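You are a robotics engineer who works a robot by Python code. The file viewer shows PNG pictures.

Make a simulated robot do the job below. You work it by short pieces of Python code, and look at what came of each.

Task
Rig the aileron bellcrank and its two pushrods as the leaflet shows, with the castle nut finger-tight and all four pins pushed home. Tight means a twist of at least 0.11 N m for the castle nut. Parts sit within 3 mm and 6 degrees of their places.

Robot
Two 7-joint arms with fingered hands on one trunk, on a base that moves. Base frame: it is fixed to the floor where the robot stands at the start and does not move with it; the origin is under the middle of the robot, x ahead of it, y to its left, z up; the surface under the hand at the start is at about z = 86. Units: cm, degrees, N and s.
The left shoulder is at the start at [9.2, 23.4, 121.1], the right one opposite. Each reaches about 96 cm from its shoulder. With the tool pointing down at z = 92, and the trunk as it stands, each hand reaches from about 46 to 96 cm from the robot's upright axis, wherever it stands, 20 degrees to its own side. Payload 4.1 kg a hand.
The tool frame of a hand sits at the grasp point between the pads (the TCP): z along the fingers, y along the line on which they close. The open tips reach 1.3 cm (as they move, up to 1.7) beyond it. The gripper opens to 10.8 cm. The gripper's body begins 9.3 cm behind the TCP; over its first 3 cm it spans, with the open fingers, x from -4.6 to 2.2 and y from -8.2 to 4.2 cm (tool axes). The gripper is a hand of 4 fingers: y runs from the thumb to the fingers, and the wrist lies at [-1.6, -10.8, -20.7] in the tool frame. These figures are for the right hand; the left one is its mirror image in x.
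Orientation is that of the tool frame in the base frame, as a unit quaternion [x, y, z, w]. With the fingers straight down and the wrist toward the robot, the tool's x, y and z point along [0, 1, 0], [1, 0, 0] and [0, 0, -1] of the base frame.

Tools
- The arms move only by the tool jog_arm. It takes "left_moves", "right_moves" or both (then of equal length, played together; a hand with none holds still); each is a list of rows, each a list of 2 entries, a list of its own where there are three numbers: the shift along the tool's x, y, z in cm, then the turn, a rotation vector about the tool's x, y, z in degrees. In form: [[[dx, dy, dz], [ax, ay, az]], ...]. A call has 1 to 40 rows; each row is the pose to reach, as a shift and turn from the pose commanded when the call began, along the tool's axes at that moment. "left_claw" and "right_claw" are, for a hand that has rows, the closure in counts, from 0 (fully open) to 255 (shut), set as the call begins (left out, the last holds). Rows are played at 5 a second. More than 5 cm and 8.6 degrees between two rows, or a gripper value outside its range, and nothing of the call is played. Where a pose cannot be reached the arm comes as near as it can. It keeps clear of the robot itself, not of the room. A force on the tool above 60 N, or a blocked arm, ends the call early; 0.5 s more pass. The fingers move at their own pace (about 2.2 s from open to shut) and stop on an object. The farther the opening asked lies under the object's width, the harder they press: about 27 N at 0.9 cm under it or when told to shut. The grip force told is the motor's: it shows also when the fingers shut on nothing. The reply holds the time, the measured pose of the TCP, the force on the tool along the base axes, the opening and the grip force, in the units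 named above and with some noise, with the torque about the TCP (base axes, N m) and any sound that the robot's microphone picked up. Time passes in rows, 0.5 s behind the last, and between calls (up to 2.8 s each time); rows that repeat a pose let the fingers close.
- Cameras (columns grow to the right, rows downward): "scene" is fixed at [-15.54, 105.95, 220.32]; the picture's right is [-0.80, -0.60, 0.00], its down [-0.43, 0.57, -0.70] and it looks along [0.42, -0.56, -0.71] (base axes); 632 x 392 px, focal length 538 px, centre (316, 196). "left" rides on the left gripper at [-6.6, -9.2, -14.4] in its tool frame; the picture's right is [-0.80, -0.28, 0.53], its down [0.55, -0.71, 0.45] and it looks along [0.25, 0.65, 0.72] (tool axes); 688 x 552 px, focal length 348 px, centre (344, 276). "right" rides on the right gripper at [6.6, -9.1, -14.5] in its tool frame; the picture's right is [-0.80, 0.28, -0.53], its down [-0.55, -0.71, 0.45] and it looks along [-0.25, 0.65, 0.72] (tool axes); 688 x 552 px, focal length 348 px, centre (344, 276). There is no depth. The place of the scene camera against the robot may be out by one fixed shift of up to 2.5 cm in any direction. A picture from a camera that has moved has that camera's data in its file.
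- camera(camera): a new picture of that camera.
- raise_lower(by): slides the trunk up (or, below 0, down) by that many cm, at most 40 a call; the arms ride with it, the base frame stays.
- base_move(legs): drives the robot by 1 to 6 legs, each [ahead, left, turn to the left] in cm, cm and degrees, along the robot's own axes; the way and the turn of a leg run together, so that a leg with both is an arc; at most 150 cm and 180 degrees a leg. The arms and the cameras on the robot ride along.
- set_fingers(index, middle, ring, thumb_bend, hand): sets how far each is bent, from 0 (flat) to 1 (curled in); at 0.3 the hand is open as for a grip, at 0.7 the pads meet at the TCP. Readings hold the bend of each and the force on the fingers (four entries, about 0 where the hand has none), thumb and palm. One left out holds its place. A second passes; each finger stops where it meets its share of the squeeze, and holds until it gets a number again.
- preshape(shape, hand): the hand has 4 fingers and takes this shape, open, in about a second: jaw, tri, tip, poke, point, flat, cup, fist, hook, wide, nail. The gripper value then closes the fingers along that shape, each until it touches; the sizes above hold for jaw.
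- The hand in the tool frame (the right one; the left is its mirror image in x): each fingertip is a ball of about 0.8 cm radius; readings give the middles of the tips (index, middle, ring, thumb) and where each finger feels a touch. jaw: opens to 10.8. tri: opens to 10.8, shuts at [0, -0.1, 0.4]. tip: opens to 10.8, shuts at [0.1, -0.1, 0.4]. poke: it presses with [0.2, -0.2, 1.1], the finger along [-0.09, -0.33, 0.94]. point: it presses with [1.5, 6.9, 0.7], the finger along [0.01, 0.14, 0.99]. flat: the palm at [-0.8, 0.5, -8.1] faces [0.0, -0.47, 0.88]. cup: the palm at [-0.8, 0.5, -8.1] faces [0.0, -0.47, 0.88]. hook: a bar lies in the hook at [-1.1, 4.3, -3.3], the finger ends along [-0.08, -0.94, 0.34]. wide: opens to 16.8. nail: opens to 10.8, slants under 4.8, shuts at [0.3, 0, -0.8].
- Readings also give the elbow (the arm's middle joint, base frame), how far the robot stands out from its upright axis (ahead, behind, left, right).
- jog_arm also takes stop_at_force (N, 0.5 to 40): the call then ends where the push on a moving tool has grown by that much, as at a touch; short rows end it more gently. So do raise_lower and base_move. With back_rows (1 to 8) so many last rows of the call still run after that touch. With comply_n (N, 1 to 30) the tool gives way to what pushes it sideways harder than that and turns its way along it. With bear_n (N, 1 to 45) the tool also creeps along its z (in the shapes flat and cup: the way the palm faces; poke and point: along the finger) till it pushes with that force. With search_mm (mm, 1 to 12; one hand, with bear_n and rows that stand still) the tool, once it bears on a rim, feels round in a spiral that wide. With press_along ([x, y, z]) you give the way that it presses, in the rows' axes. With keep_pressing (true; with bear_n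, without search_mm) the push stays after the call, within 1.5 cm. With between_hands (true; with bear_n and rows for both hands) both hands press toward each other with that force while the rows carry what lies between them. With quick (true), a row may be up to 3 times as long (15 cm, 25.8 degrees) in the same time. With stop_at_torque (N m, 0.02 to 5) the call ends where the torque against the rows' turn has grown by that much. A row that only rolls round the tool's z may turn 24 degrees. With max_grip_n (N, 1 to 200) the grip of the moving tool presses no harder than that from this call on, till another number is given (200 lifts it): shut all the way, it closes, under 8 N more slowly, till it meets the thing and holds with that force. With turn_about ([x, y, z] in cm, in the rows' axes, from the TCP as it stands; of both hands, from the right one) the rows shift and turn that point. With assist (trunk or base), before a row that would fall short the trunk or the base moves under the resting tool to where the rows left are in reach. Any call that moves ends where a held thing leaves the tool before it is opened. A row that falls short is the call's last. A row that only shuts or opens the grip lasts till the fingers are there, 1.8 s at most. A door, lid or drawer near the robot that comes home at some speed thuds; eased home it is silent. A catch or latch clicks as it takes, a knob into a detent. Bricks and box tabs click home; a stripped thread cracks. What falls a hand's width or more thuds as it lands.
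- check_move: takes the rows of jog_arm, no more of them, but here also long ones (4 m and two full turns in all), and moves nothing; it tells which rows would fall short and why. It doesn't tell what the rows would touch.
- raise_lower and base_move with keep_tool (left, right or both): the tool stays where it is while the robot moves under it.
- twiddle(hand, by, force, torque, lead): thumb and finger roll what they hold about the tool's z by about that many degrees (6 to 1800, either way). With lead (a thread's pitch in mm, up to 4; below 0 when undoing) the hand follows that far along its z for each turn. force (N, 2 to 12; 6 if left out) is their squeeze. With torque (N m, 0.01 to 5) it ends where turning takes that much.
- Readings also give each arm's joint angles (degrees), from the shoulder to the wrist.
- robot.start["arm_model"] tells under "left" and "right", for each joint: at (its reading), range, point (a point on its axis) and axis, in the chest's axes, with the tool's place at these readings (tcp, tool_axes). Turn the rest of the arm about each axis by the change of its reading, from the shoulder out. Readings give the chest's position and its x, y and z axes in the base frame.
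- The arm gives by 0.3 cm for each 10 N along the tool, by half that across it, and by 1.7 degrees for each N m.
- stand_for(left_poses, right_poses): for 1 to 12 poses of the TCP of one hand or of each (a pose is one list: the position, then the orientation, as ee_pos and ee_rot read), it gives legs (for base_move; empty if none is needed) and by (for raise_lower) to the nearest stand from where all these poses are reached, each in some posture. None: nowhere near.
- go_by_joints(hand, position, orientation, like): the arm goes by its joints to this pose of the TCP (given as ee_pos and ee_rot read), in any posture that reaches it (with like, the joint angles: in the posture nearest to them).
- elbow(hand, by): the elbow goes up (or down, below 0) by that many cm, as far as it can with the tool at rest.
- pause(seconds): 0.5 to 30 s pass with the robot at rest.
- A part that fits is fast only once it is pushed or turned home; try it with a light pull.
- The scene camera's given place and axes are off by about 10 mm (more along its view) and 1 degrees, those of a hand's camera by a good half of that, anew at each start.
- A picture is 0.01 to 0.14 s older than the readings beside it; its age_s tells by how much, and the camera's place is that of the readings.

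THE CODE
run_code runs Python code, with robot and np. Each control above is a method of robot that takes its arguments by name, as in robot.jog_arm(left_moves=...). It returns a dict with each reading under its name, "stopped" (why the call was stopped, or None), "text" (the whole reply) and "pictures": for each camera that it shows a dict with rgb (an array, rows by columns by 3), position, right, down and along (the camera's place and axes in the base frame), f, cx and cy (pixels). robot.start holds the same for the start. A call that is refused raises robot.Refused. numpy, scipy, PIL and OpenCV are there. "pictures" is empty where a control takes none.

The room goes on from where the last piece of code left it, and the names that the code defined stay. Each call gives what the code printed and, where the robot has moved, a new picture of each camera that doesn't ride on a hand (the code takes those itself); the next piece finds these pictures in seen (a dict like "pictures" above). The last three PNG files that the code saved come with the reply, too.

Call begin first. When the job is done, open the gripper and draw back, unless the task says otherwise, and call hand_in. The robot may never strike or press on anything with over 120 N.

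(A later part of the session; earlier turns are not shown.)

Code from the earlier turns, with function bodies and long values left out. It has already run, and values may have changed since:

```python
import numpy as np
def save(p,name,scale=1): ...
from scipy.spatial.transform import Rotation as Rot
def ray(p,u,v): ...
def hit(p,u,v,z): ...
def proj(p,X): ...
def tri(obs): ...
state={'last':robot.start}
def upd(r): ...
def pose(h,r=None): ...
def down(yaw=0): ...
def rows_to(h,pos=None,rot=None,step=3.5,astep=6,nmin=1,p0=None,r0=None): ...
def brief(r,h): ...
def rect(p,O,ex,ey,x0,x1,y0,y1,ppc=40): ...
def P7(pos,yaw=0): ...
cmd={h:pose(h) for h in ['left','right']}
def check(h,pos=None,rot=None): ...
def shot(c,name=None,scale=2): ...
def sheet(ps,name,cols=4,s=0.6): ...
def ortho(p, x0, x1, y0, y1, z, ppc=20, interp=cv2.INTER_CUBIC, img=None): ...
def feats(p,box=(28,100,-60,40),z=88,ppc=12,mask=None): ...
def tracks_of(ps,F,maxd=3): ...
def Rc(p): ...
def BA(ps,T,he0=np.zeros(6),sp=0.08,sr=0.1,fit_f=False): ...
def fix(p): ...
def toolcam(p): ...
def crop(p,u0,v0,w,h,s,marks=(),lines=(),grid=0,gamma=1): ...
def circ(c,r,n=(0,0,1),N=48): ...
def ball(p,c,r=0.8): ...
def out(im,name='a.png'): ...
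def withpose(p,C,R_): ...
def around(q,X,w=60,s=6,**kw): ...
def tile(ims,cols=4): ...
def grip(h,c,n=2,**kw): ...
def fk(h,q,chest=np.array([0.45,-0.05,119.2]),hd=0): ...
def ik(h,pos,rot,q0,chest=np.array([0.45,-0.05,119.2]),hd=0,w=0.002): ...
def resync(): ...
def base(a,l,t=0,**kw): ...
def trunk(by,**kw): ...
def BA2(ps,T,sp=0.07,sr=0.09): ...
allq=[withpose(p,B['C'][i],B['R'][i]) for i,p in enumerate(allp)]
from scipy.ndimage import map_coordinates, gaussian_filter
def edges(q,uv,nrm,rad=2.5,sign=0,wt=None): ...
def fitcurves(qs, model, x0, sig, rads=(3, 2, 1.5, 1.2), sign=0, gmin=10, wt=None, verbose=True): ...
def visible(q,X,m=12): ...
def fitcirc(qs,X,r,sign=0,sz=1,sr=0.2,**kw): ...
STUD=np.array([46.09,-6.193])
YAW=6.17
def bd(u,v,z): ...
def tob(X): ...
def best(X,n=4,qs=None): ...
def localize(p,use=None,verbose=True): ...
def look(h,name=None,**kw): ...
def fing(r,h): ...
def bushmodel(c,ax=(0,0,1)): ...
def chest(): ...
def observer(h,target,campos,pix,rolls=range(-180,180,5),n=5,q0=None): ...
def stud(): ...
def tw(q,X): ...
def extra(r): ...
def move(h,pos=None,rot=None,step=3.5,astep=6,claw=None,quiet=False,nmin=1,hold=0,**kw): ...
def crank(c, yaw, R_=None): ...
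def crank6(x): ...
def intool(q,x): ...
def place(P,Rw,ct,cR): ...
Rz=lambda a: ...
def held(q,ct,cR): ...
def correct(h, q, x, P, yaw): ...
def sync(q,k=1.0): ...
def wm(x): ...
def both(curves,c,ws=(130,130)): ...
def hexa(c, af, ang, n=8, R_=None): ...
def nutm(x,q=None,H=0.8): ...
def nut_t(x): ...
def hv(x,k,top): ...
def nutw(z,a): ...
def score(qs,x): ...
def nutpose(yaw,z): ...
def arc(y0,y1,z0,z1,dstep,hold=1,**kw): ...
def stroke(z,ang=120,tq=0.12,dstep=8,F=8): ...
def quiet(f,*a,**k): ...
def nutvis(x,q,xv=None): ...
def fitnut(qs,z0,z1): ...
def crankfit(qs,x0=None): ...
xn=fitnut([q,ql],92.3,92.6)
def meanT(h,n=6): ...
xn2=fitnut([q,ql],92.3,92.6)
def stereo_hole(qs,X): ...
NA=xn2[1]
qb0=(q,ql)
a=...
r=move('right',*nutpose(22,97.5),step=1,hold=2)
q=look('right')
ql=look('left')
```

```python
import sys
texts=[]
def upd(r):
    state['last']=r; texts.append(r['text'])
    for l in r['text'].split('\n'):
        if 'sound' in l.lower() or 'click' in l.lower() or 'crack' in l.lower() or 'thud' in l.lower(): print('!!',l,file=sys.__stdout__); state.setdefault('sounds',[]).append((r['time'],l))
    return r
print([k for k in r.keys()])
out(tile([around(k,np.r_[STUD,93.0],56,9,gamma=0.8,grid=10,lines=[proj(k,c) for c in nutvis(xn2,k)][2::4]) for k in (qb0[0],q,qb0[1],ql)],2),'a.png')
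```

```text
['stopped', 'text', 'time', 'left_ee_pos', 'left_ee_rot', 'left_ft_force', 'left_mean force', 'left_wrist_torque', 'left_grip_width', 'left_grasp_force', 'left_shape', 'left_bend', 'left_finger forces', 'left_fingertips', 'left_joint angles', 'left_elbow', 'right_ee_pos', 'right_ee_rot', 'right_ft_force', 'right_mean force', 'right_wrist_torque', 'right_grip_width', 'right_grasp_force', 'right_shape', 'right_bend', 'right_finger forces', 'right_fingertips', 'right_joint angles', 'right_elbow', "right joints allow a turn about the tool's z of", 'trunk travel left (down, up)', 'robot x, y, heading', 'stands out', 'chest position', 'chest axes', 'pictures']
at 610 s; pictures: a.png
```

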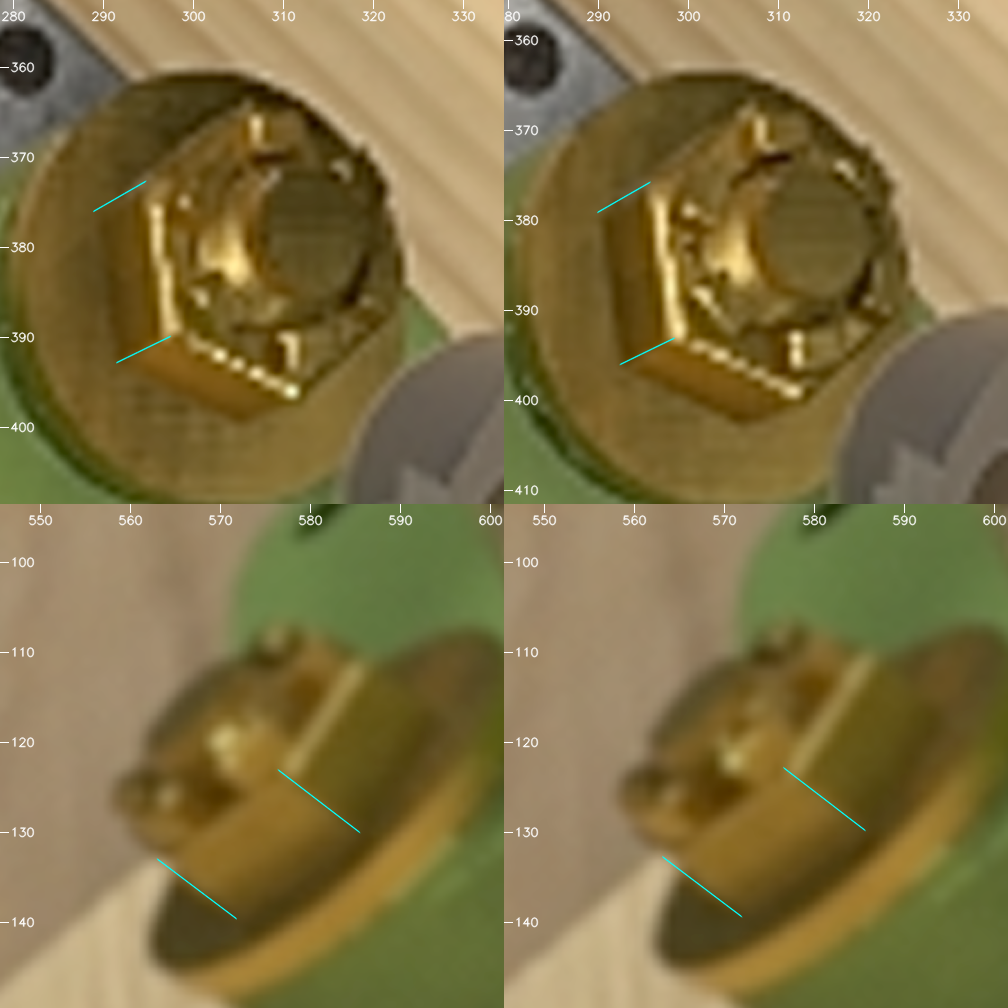

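```python
NA=24.5; qb1=(q,ql)
r=move('right',*nutpose(NA+3,94.6),step=1,hold=2,claw=200); q=look('right'); sync(q,0.7)
r=move('right',*nutpose(NA+3,93.36),step=0.2,hold=2,stop_at_force=2.5); q=look('right'); sync(q,0.7)
r=move('right',*nutpose(NA+3,93.36),hold=1)
r=grip('right',255,4,max_grip_n=27); fing(r,'right'); T0=meanT('right',2)
r=arc(NA+3,NA-22,93.36,93.36,1.5,hold=0,stop_at_torque=0.22); fing(r,'right'); meanT('right',3)
r=grip('right',185,4); fing(r,'right')
r=move('right',*nutpose(22,97.5),step=1,hold=2)
q=look('right'); ql=look('left'); sync(q,0.7); CR=crankfit([q,ql])
out(tile([around(k,np.r_[STUD,93.0],56,9,gamma=0.8,grid=10,lines=[proj(k,c) for c in nutvis(xn2,k)][2::4]) for k in (qb1[0],q,qb1[1],ql)],2),'a.png'); print(state.get('sounds'))
```

```text
right t 611.2 pos [46.05 -6.33 94.59] rot [-0.25  0.08 26.09] F [0.1, -0.3, -1.0] T [-0.01, 0.01, -0.01] w 2.08 g 0.1 stopped None
loc right 55 ['s1'] corr [-0.    0.   -0.07  0.01  0.02  0.01] med 0.33
  vtcp [46.11 -6.37 94.6 ] vrot [-0.21  0.06 26.1 ] cmd [46.13 -6.26 94.6 ]
right t 613.2 pos [46.2  -6.17 93.35] rot [-0.25  0.08 26.09] F [-0.5, 0.6, -0.7] T [0.01, 0.0, -0.01] w 2.07 g 0.1 stopped None
loc right 55 ['s1'] corr [-0.1  -0.01 -0.05  0.01  0.07  0.14] med 0.31
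  vtcp [46.21 -6.25 93.36] vrot [-0.2   0.06 26.09] cmd [46.13 -6.26 93.36]
right t 613.7 pos [46.1  -6.14 93.37] rot [ 0.41 -0.25 26.15] F [0.2, -0.1, 0.0] T [0.0, -0.01, -0.01] w 2.07 g 0.0 stopped None
  w 1.09 g 27.1 ff [28.1, 0.0, 0.0, 0.0, 25.3, 0.1] tips [[0.03, 1.33, 0.46], [-0.85, -0.3, -5.79], [-2.72, -0.71, -6.72], [0.02, -1.31, 0.22]]
T [ 0.05 -0.13 -0.04] F [ 0.125 -0.865  2.23 ]
right t 621.6 pos [46.13 -6.26 93.52] rot [ 0.65 -0.16  0.97] F [0.2, 0.3, 2.8] T [0.02, -0.07, 0.21] w 1.07 g 26.7 stopped None
[]
  w 1.07 g 26.7 ff [26.0, 0.0, 0.0, 0.0, 26.7, 0.1] tips [[0.15, 1.34, 0.35], [-0.92, -0.21, -6.39], [-2.71, -0.44, -7.1], [0.02, -1.35, 0.25]]
T [ 0.01  -0.01   0.183] F [-0.31  -0.277  4.31 ]
  w 3.05 g 0.0 ff [0.0, 0.0, 0.1, 0.0, 0.0, 0.0] tips [[-0.03, 2.24, 0.46], [-0.94, -0.37, -5.22], [-2.74, -0.72, -5.96], [-0.13, -2.3, 0.26]]
right t 626.4 pos [46.22 -6.28 97.54] rot [ 0.08 -0.08 20.11] F [0.3, 0.9, 0.0] T [-0.01, 0.0, 0.01] w 3.04 g 0.1 stopped None
loc right 56 ['s1'] corr [ 0.01  0.05 -0.04  0.09  0.   -0.04] med 0.28
  vtcp [46.15 -6.24 97.59] vrot [ 0.07 -0.14 20.17] cmd [46.12 -6.27 97.5 ]
loc left 29 ['s1', 's2', 'bFR', 'aScrew'] corr [ 0.06  0.11  0.01  0.02 -0.    0.11] med 0.36
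  vtcp [50.61 13.99 99.92] vrot [  5.01 -38.93 -53.72] cmd [50.87 14.05 99.78]
fit [46.056, -6.218, 92.101, 0.663, -1.163, 4.78] med 0.14 n 48
None
at 626 s; pictures: scene, a.png
```

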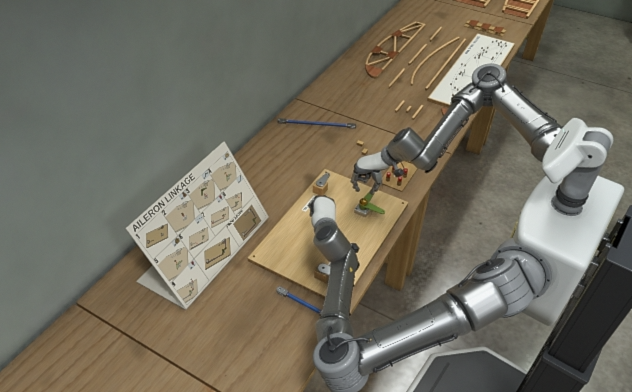

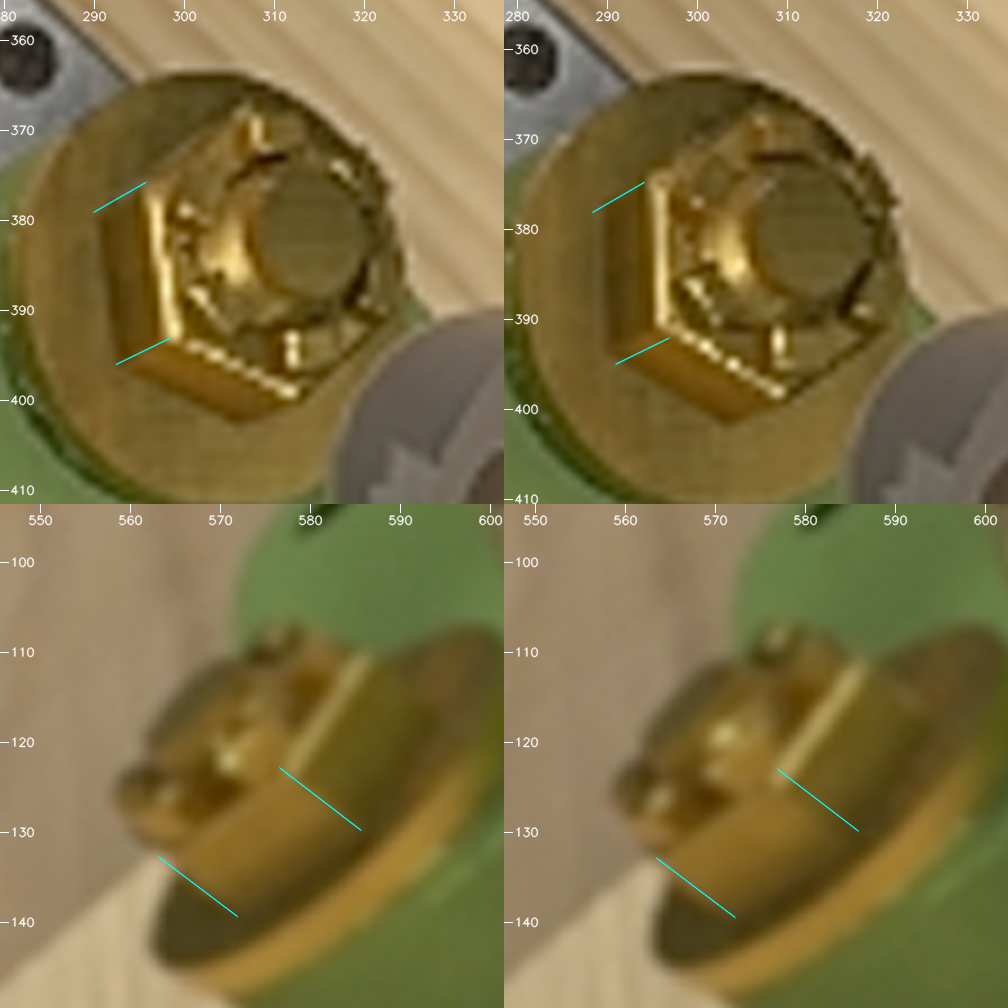

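```python
qs=[q,ql]
for pos,yaw in [([44,-13,97],60),([44,-14,97],110),([44,-14,98],-10)]:
    r=quiet(move,'right',pos,down(yaw),hold=2); qs.append(quiet(look,'right'))
def holes(qs):
    res=[]
    for c in [(-7,0.1),(0,-6)]:
        X=bd(*c,91.8); qq=[k for k in qs if visible(k,X,8)]
        x=fitcirc(qq,X,0.32,sr=0.01,rads=(5,3,2,1.5)); print(len(qq),'board coords',tob(x)); res.append(x)
    return res
H=holes(qs)
out(tile([around(k,H[i][:3],60,5,gamma=0.8,grid=0,lines=[proj(k,circ(H[i][:3],0.32))]) for i in (0,1) for k in qs],5))
```

```text
fit [39.087, -6.79, 91.565, 0.29] med 0.47 n 128
4 board coords [-7.03  0.16 91.56]
fit [46.473, -12.158, 91.841, 0.24] med 0.43 n 113
4 board coords [-0.26 -5.97 91.84]
at 635 s; pictures: scene, a.png
```

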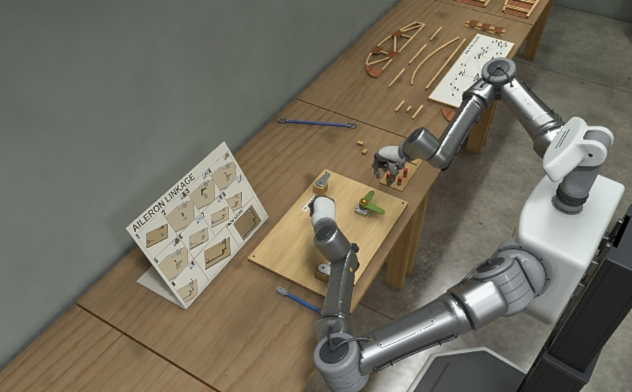

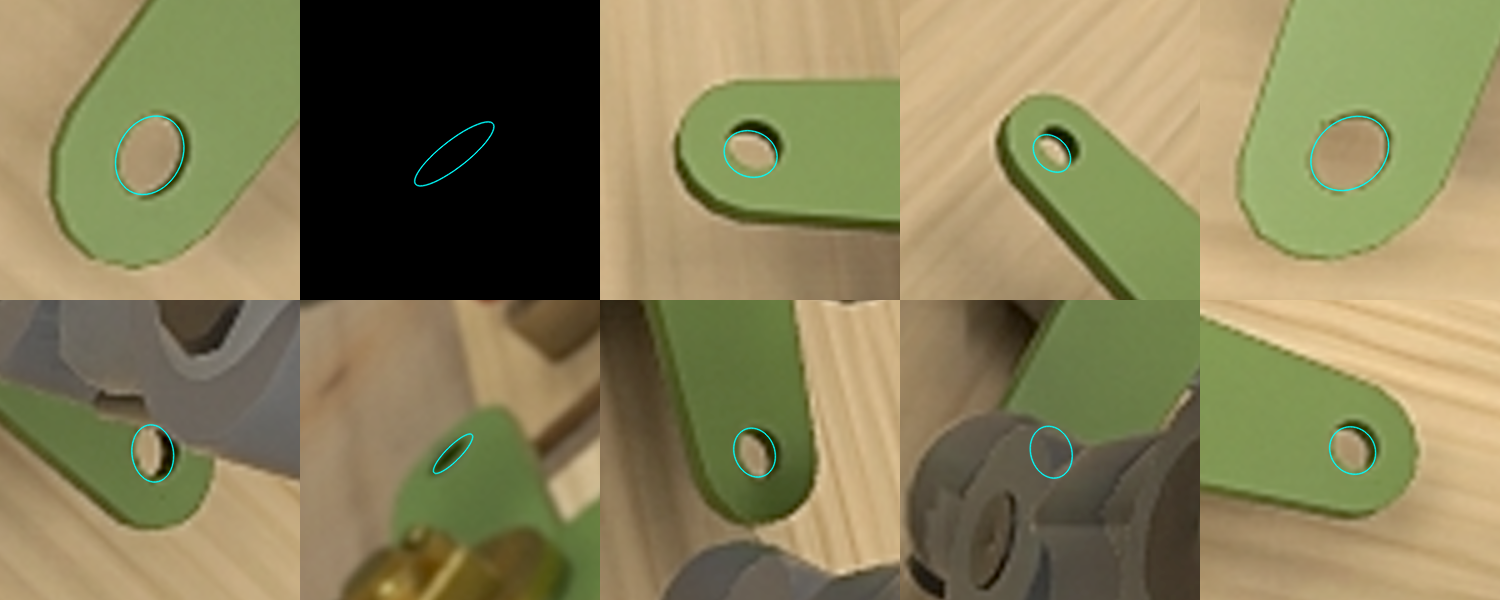

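```python
def colorview(q,Xs,sc=35):
    im=gaussian_filter(q['rgb'].astype(float),(0.4,0.4,0)); uv=proj(q,Xs)
    col=np.median(np.stack([map_coordinates(im[...,c],[uv[:,1],uv[:,0]],order=1) for c in range(3)],-1),0)
    d=np.linalg.norm(im-col,axis=-1); k=dict(q); k['_f']=np.repeat((100*np.exp(-0.5*(d/sc)**2))[...,None],3,-1); return k
def holefit(qs,X,r=0.32,sz=0.5,sc=35,sr=0.03,ring=0.6):
    qq=[colorview(k,circ(X,ring,N=24),sc) for k in qs]
    # direction of circ(): normal sign found from geometry
    u=proj(qq[0],circ(X,r,N=32)); t=u[1]-u[0]; sg=np.sign(np.array([-t[1],t[0]])@(u[0]-u.mean(0)))
    return fitcirc(qq,X,r,sign=int(sg),sz=sz,sr=sr,rads=(4,3,2,1.5))
H=[holefit([qs[i] for i in (0,2,3,4)],bd(-7,0.15,91.8)),holefit([qs[i] for i in (0,1,2,4)],bd(-0.15,-6,91.8))]
print([tob(h) for h in H])
out(tile([around(k,H[i][:3],60,5,gamma=0.8,grid=0,lines=[proj(k,circ(H[i][:3],H[i][3])),(proj(k,circ(H[i][:3]-[0,0,0.4],H[i][3])),(255,0,255))]) for i in (0,1) for k in qs],5))
```

```text
fit [39.071, -6.778, 91.819, 0.345] med 0.2 n 128
fit [46.549, -12.177, 91.852, 0.322] med 0.2 n 128
[array([-7.04,  0.17, 91.82]), array([-0.19, -6.  , 91.85])]
at 635 s; pictures: a.png
```

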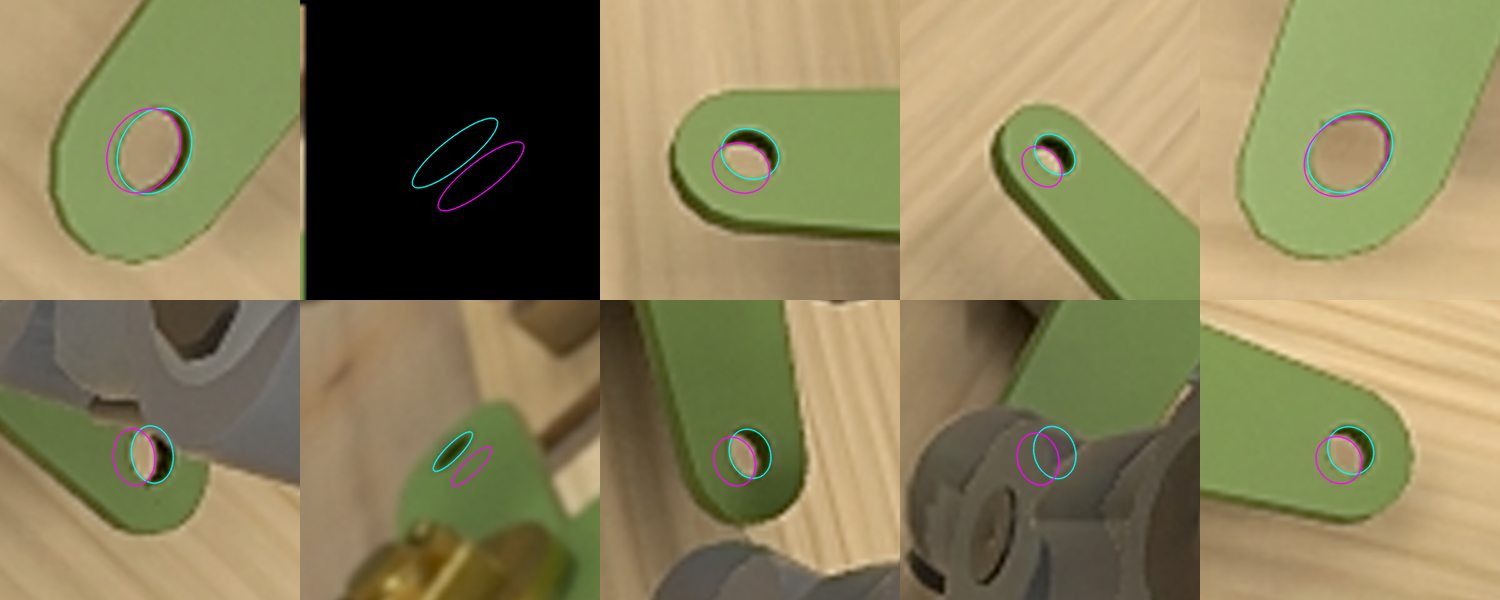

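```python
r=quiet(move,'right',bd(-5.5,0.13,97),down(96.2),hold=2,claw=175); q=look('right'); sync(q,0.7)
r=move('right',bd(-5.5,0.13,92.0)-down(96.2).apply([0.05,0,0]),down(96.2),step=0.7,hold=2,stop_at_force=2.5); q=look('right'); sync(q,0.5)
r=grip('right',255,9,max_grip_n=4); fing(r,'right'); meanT('right',2)
qa_=look('right')
def lh(q):
    x=quiet(holefit,[q],bd(-7.04,0.1,91.82),sz=0.005,sr=0.01); print('long hole',tob(x)); return x
lh(qa_)
r=move('right',cmd['right'][0]+Rz(YAW).apply([0,-0.14,0]),nmin=4,hold=3,stop_at_force=4); meanT('right',2)
qb_=look('right'); x=lh(qb_)
out(around(qb_,x[:3],160,5,lines=[proj(qb_,circ(x[:3],0.33)),(proj(qb_,circ(bd(-7,0,91.82),0.33)),(255,0,255))]))
```

```text
loc right 21 ['s2', 'kScrew', 'bNL'] corr [ 0.06  0.05  0.03  0.04 -0.01 -0.02] med 0.17
  vtcp [40.54 -6.55 96.94] vrot [ 0.37 -0.28 96.15] cmd [40.61 -6.65 97.  ]
right t 642.1 pos [40.51 -6.67 92.01] rot [-0.18  0.18 96.31] F [-0.1, 0.3, -0.4] T [-0.02, 0.0, 0.01] w 3.43 g 0.0 stopped None
loc right 31 ['kScrew', 'bNL'] corr [ 0.02 -0.02  0.02  0.07  0.06  0.05] med 0.22
  vtcp [40.69 -6.65 91.97] vrot [-0.14  0.06 96.12] cmd [40.66 -6.65 92.  ]
  w 1.43 g 3.9 ff [4.4, 0.0, 0.1, 0.0, 4.4, 0.0] tips [[0.06, 1.39, 0.52], [-0.89, -0.24, -5.91], [-2.66, -0.5, -6.68], [-0.11, -1.75, 0.31]]
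T [0.01  0.005 0.01 ] F [-0.215 -0.395  0.29 ]
loc right 29 ['kScrew', 'bNL'] corr [ 0.02 -0.03  0.03  0.07  0.04  0.07] med 0.29
  vtcp [40.69 -6.69 91.99] vrot [-0.18  0.01 96.13] cmd [40.67 -6.65 91.99]
long hole [-7.04 -0.07 91.82]
right t 647.5 pos [40.69 -6.97 92.  ] rot [-0.09 -0.09 96.07] F [-0.2, 1.0, -0.2] T [-0.03, 0.01, -0.02] w 1.41 g 4.3 stopped None
T [ 0.02  -0.015 -0.01 ] F [-0.05  -0.06   0.095]
loc right 31 ['kScrew', 'bNL'] corr [-0.01 -0.03 -0.   -0.02  0.03  0.  ] med 0.24
  vtcp [40.69 -6.84 92.03] vrot [-0.14 -0.03 96.15] cmd [40.69 -6.79 91.99]
long hole [-6.92  0.14 91.82]
at 648 s; pictures: scene, a.png
```

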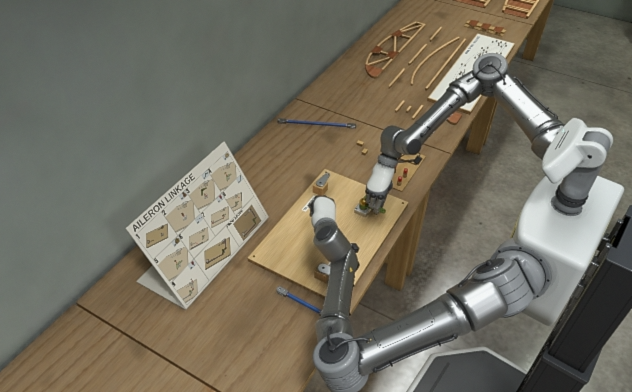

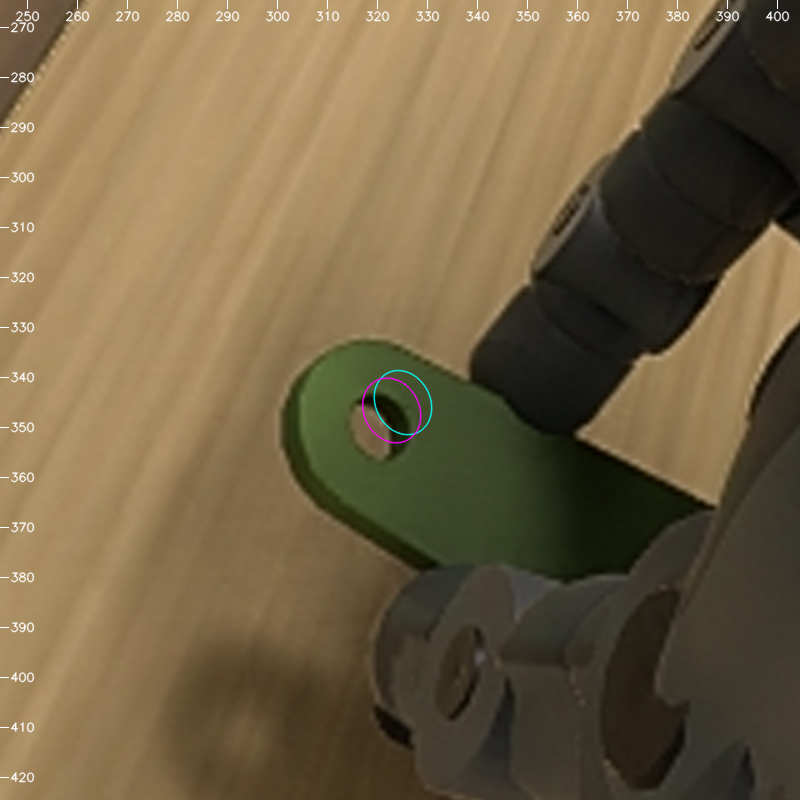

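```python
def lh(q,v0=0):
    b=None
    k=colorview(q,circ(bd(-7.04,v0,91.82),0.65,N=24),14)
    x=quiet(holefit,[q],bd(-7.04,v0,91.82),sz=0.005,sr=0.01,sc=18); print('long hole',tob(x)); return x
lh(qb_,-0.22)
r=move('right',cmd['right'][0]+Rz(YAW).apply([0,0.16,0]),nmin=4,hold=3,stop_at_force=4)
qb_=look('right'); x=lh(qb_)
r=grip('right',210,3); r=grip('right',175,3)
r=move('right',cmd['right'][0]+[0,0,4],step=1,hold=2)
qc_=look('right'); x2=lh(qc_)
out(tile([around(k,x[:3],100,7,gamma=0.7,lines=[proj(k,circ(xx[:3],0.33)),(proj(k,circ(bd(-7.02,0,91.82),0.33)),(255,0,255))]) for k,xx in [(qb_,x),(qc_,x2)]],2))
```

```text
long hole [-7.05 -0.22 91.82]
right t 650.4 pos [40.63 -6.76 92.1 ] rot [-0.27  0.09 96.07] F [-0.3, 0.0, -0.1] T [0.06, 0.0, -0.01] w 1.41 g 3.9 stopped None
loc right 31 ['kScrew', 'bNL'] corr [ 0.02 -0.02  0.07  0.1  -0.02  0.02] med 0.25
  vtcp [40.7  -6.69 92.  ] vrot [-0.15 -0.01 96.16] cmd [40.67 -6.63 91.99]
long hole [-7.03 -0.04 91.82]
right t 654.5 pos [40.67 -6.7  95.97] rot [-0.18  0.   96.07] F [-1.0, 0.3, 0.1] T [-0.01, 0.02, 0.01] w 3.06 g 0.0 stopped None
loc right 27 ['aScrew', 'kScrew', 'bNL'] corr [-0.04  0.01 -0.07  0.1   0.05 -0.02] med 0.25
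  vtcp [40.72 -6.65 96.04] vrot [-0.12 -0.03 96.16] cmd [40.67 -6.63 95.99]
long hole [-6.99  0.1  91.82]
at 655 s; pictures: scene, a.png
```

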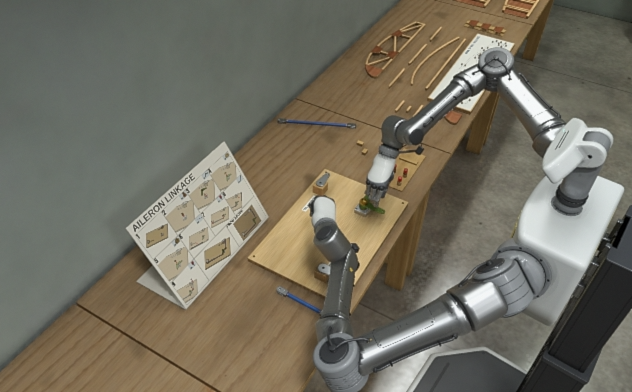

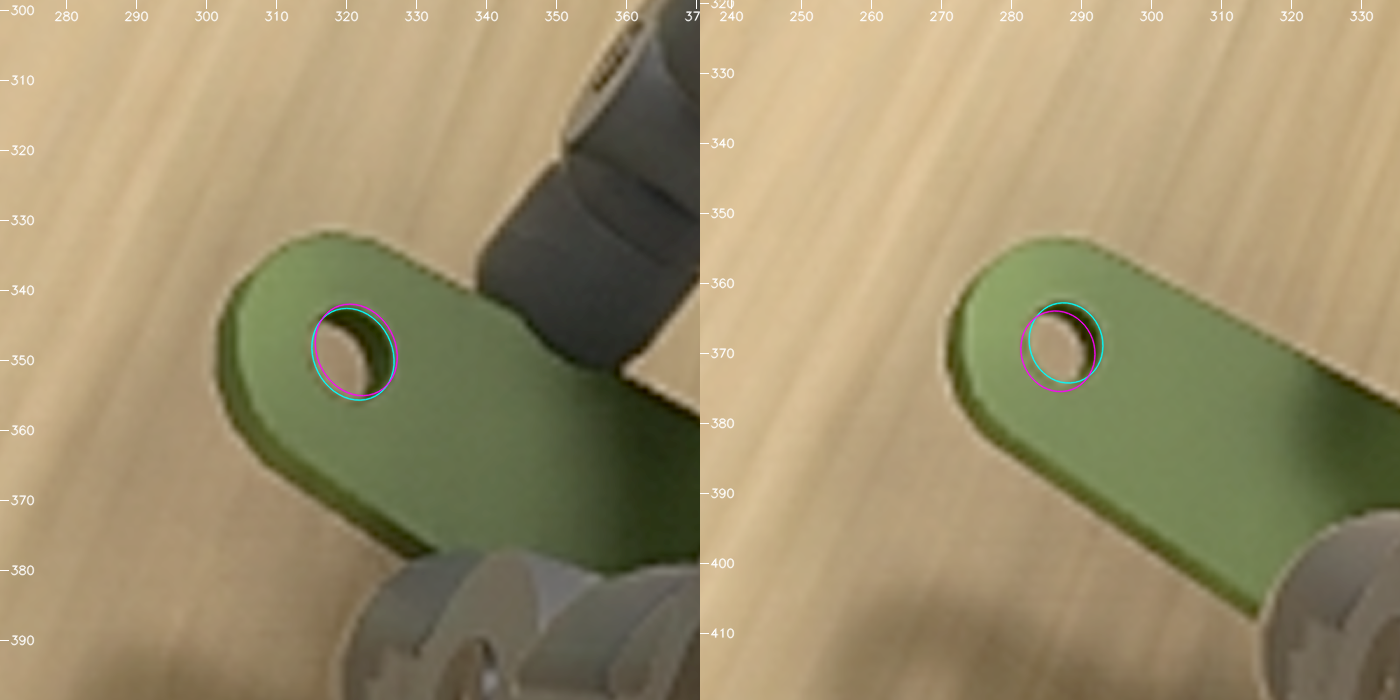

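```python
r=move('right',[46,-18,108],down(40),astep=7)
r=move('left',[42,36,116],down(-10))
r=upd(robot.preshape(shape='tri',hand='right')); r=grip('right',170,3,max_grip_n=12)
r=move('right',[55,-30,108],down(-30),astep=7)
r=base(15.3,0.2); r=trunk(-7)
print(r['chest position'])
RY=-58.6
print(check('right',[87.3,-37.4,87.2],down(RY)))
qs=[]
for pos,yaw in [([80,-46,95],-20),([84,-38,97],-58.6)]:
    r=move('right',pos,down(yaw),hold=2); qs.append(look('right')); sync(qs[-1],0.6)
save(qs[0],'a.png',2); save(qs[1],'b.png',2)
```

```text
right t 656.9 pos [ 46.07 -18.13 108.16] rot [ 0.33  0.   39.95] F [1.1, -0.9, 0.0] T [0.02, 0.02, 0.0] w 3.06 g 0.1 stopped None
left t 659.5 pos [ 41.6   35.83 116.1 ] rot [ -0.08   0.24 -10.3 ] F [-0.2, 0.9, -0.5] T [-0.01, 0.02, -0.01] w 0.0 g 0.0 stopped None
right t 665.1 pos [ 54.96 -30.17 108.06] rot [  0.     0.   -29.84] F [0.1, 0.4, 0.0] T [0.01, -0.01, -0.02] w 3.8 g 0.1 stopped None
base [-0.21, 0.33, -0.1] None
trunk [0.42, 0.21, 115.04] None
[0.44, 0.21, 115.03]
True
right t 672.6 pos [ 80.11 -46.08  94.83] rot [  0.08   0.08 -20.2 ] F [-0.9, 0.9, 0.0] T [-0.02, -0.02, 0.01] w 3.8 g 0.1 stopped None
loc right 4 [] corr [-0.03  0.    0.03 -0.02 -0.   -0.  ] med 0.49
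  vtcp [ 80.17 -46.1   94.86] vrot [ -0.05  -0.01 -20.08] cmd [ 80. -46.  95.]
right t 674.6 pos [ 84.09 -37.89  97.01] rot [  0.17   0.   -58.68] F [0.2, 0.6, -0.1] T [-0.02, 0.03, -0.01] w 3.8 g 0.0 stopped None
loc right 1 [] corr [ 0.04 -0.06  0.06 -0.08 -0.05  0.01] med 0.99
  vtcp [ 84.04 -37.91  97.01] vrot [  0.22  -0.1  -58.53] cmd [ 84. -38.  97.]
at 675 s; pictures: scene, a.png, b.png
```

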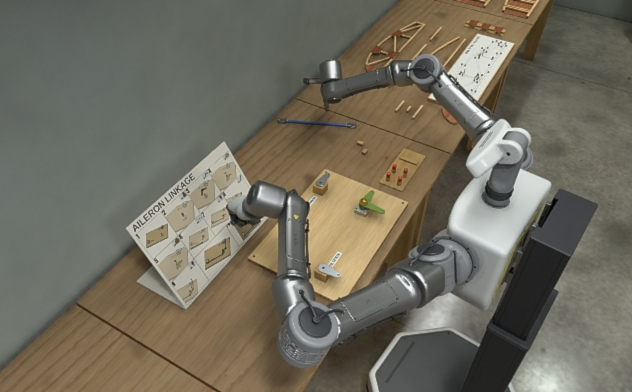

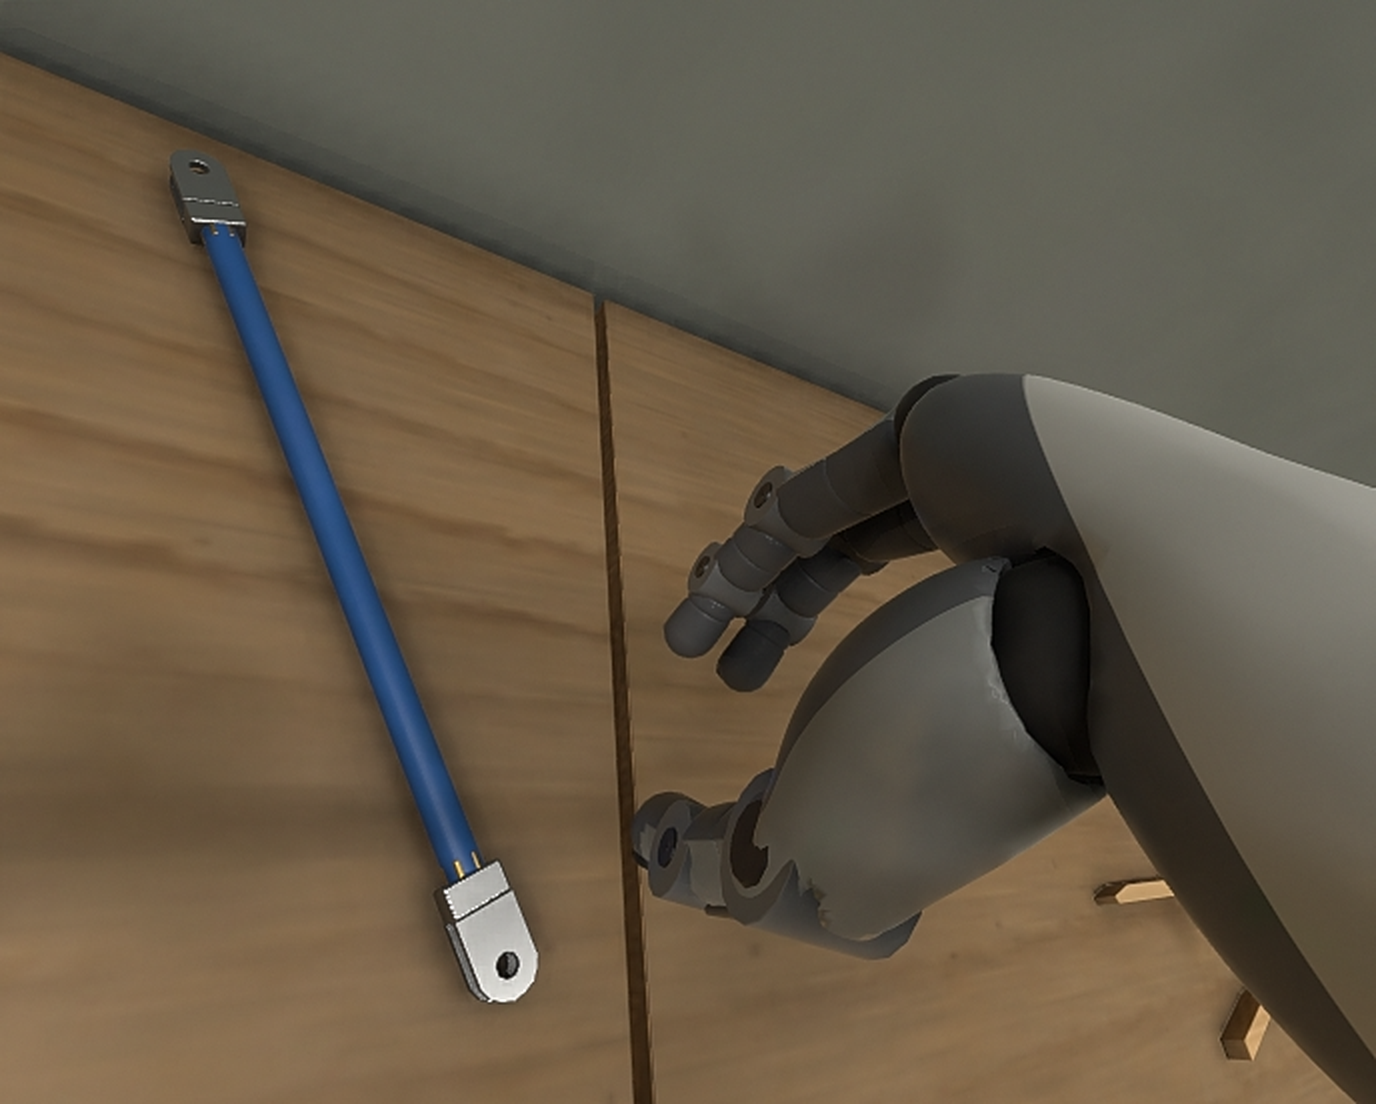

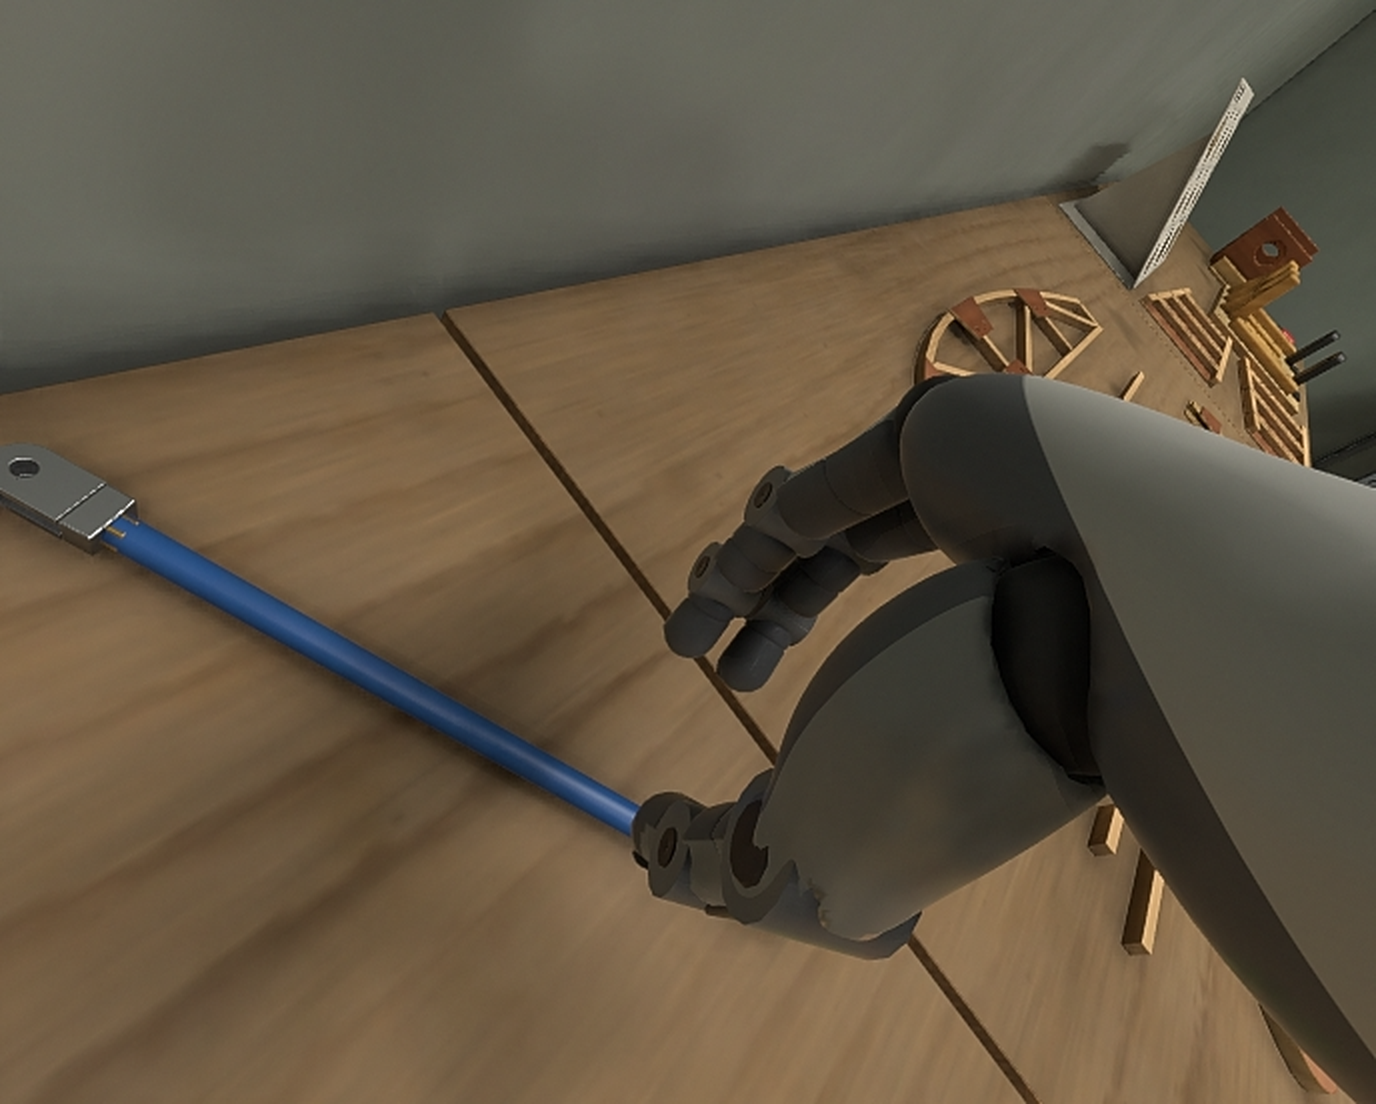

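```python
A=tri([(qs[0],198/2-.5,168/2-.5),(qs[1],23/2-.5,467/2-.5)]); print(A)
Bn=hit(qs[0],508/2-.5,965/2-.5,A[0][2]); print(Bn,np.linalg.norm(A[0]-Bn))
# a side view of the near clevis
r=move('right',[77,-50,95],down(-58.6)); 
R_=down(-45)*Rot.from_euler('x',-22,degrees=True)
print(R_.apply([0,0,1]))
tc=toolcam(dict(cam='right',f=347.9)); _,d=ray(tc,250,200)
pos=np.array([74.5,-45.2,86.8])-R_.apply(tc['position']+d*19); print(pos, R_.apply(d))
```

```text
(array([101.04, -28.99,  87.01]), [[0.5, -0.1], [-0.4, 0.5]])
[ 75.14 -44.57  87.01] 30.22307133369826
right t 676.1 pos [ 77.12 -49.93  94.94] rot [  0.     0.   -58.42] F [0.9, 0.1, -0.1] T [-0.02, 0.02, 0.01] w 3.8 g 0.0 stopped None
[ 0.26 -0.26 -0.93]
[ 65.61 -48.34  84.46] [ 0.7  -0.58 -0.41]
at 676 s; pictures: scene
```

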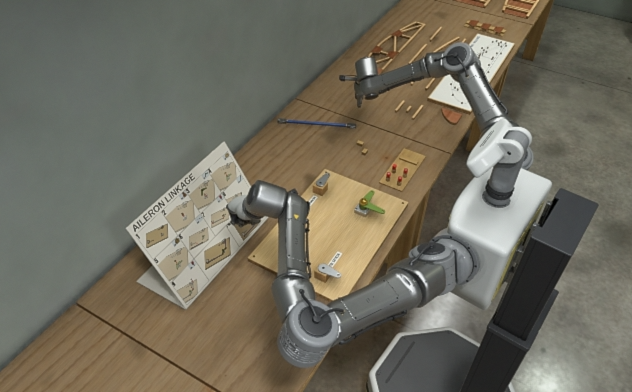

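```python
qs.append(look('right'))
def clevis_outline(s,z,w=0.9,Lb=3.0):
    # s=+1/-1 end; local x along rod, origin at the hole
    a=np.linspace(-np.pi/2,np.pi/2,13)
    P=np.vstack([np.linspace([-Lb,-w],[0,-w],8,endpoint=False),np.c_[w*np.cos(a),w*np.sin(a)],np.linspace([0,w],[-Lb,w],9)[1:],np.linspace([-Lb,w],[-Lb,-w],5)[1:]])
    return np.c_[s*P[:,0],P[:,1],np.full(len(P),z)]
def rodR(x): return Rz(x[3])*Rot.from_euler('y',x[4],degrees=True)*Rot.from_euler('x',x[5],degrees=True)
def rodcurves(x,Lr,ends=(1,-1),T=0.6,holes=True,outline=True,bottom=False):
    R_=rodR(x); cs=[]
    for s in ends:
        o=np.array([s*Lr/2,0,0])
        if holes: cs.append(x[:3]+R_.apply(circ(o+[0,0,T],0.32,N=20)))
        if outline: cs.append(x[:3]+R_.apply(o+clevis_outline(s,T)))
        if bottom: cs.append(x[:3]+R_.apply(o+clevis_outline(s,-T)))
    return cs
xr=np.r_[(A[0]+Bn)/2,31.0,0,0]; xr[2]=86.67
f=lambda x:np.r_[x[0],x[1],x[2],x[3],0,0]
for k in range(2):
    P1,e1=tri([(qs[0],508/2-.5,965/2-.5),(allq[0],728.5/2-.5,479/2-.5)]) 
print(P1,e1)
ims=[]
for q in qs:
    for s in (1,-1):
        X=xr[:3]+rodR(xr).apply([s*14,0,0])
        if visible(q,X,4): ims.append(around(q,X,100,5,gamma=0.7,lines=[proj(q,c) for c in rodcurves(xr,30,(s,),bottom=True)]))
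out(tile(ims,3))
```

```text
loc right 2 [] corr [ 0.   -0.02  0.02 -0.02 -0.01 -0.  ] med 0.97
  vtcp [ 77.01 -50.01  94.94] vrot [ -0.07  -0.09 -58.43] cmd [ 77. -50.  95.]
[ 75.14 -44.53  87.24] [[0.6, 0.0], [-0.2, -0.1]]
at 676 s; pictures: a.png
```

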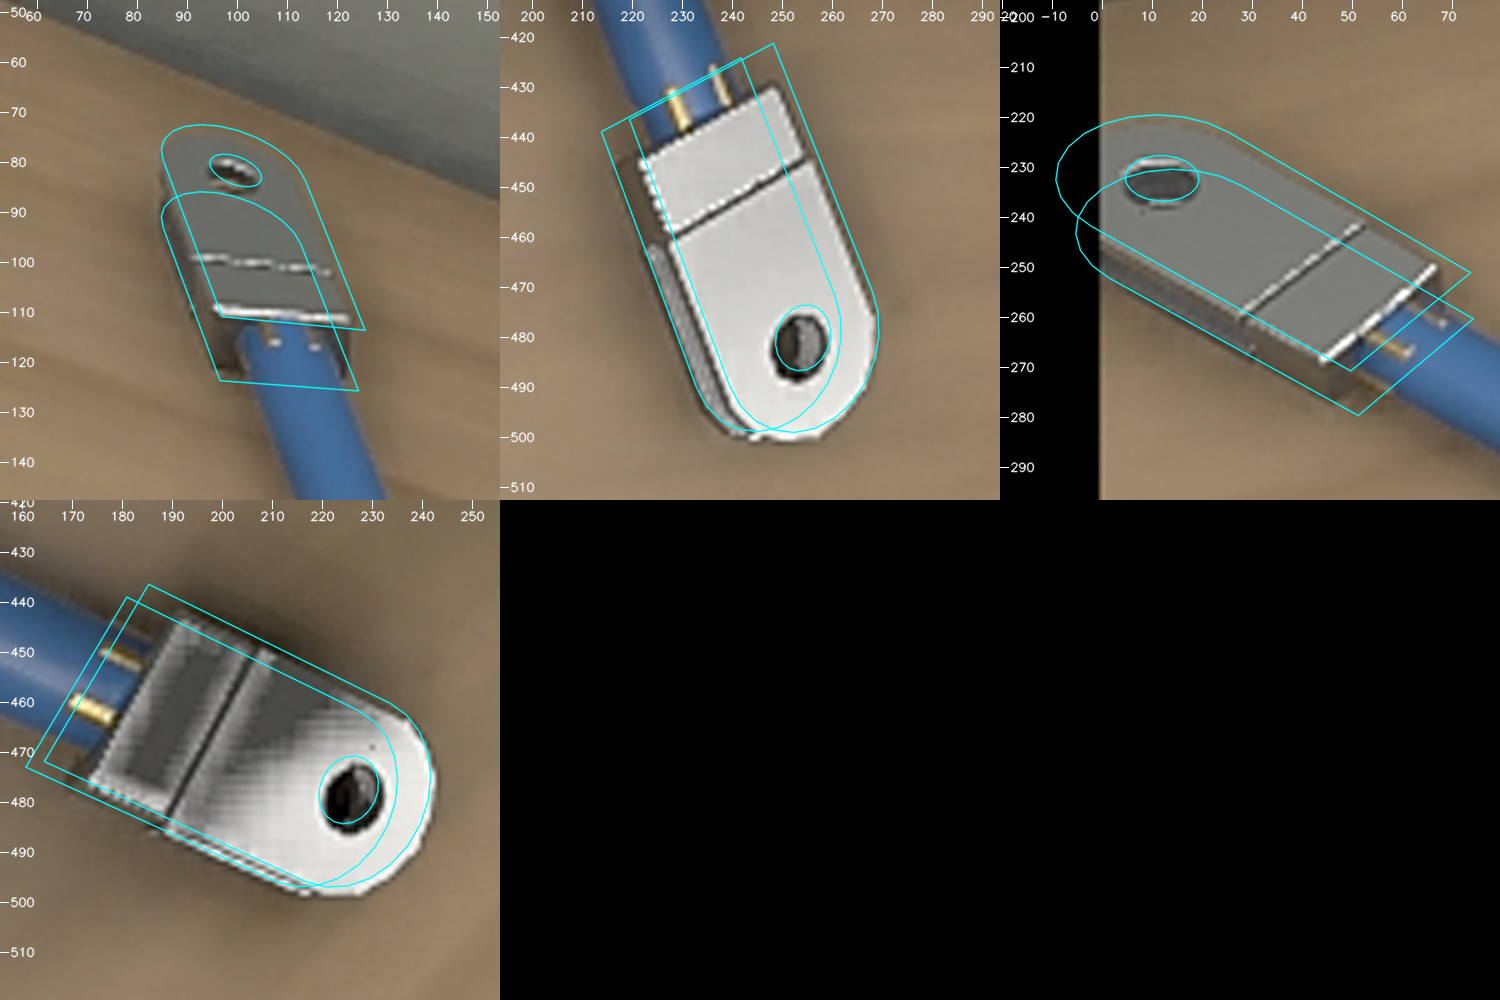

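```python
def clevis_outline(s,z,w=0.85,Lb=2.6):
    a=np.linspace(-np.pi/2,np.pi/2,13)
    P=np.vstack([np.linspace([-Lb,-w],[0,-w],8,endpoint=False),np.c_[w*np.cos(a),w*np.sin(a)],np.linspace([0,w],[-Lb,w],9)[1:],np.linspace([-Lb,w],[-Lb,-w],5)[1:]])
    return np.c_[s*P[:,0],P[:,1],np.full(len(P),z)]
vq=[(qs[0],(1,-1)),(qs[1],(1,)),(qs[2],(-1,))]; vis={id(a):b for a,b in vq}
xf=fitcurves([a for a,b in vq],lambda x,q:rodcurves(np.r_[x[0],x[1],86.07+x[3],x[2],0,0],30,vis[id(q)],T=x[3]),[xr[0]-0.08,xr[1]-0.05,31,0.58],[.3,.3,1,.1])
xr=np.r_[xf[0],xf[1],86.07+xf[3],xf[2],0,0]
RY=xr[3]-90
g=xr[:3].copy()
r=move('right',[g[0],g[1],92],down(RY),hold=3); q=look('right'); sync(q,0.7)
out(crop(q,0,100,688,452,2.2,gamma=0.7,lines=[proj(q,c) for c in rodcurves(xr,30,T=xf[3],bottom=True)]+[proj(q,xr[:3]+rodR(xr).apply([[-12,0,0],[12,0,0]]))]))
print(r['right_joint angles'])
```

```text
fit [87.962, -36.762, 31.055, 0.585] med 0.49 n 184
right t 678.8 pos [ 87.98 -36.81  91.95] rot [ -0.25  -0.25 -58.93] F [-0.1, 0.1, 0.2] T [0.01, 0.02, 0.01] w 3.8 g 0.0 stopped None
loc right 0 [] corr [0. 0. 0. 0. 0. 0.] med None
  vtcp [ 87.93 -36.66  91.86] vrot [ -0.27  -0.22 -59.11] cmd [ 87.96 -36.76  92.  ]
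[90.7, 32.8, -113.6, 40.3, 85.3, -65.7, 91.8]
at 679 s; pictures: scene, a.png
```

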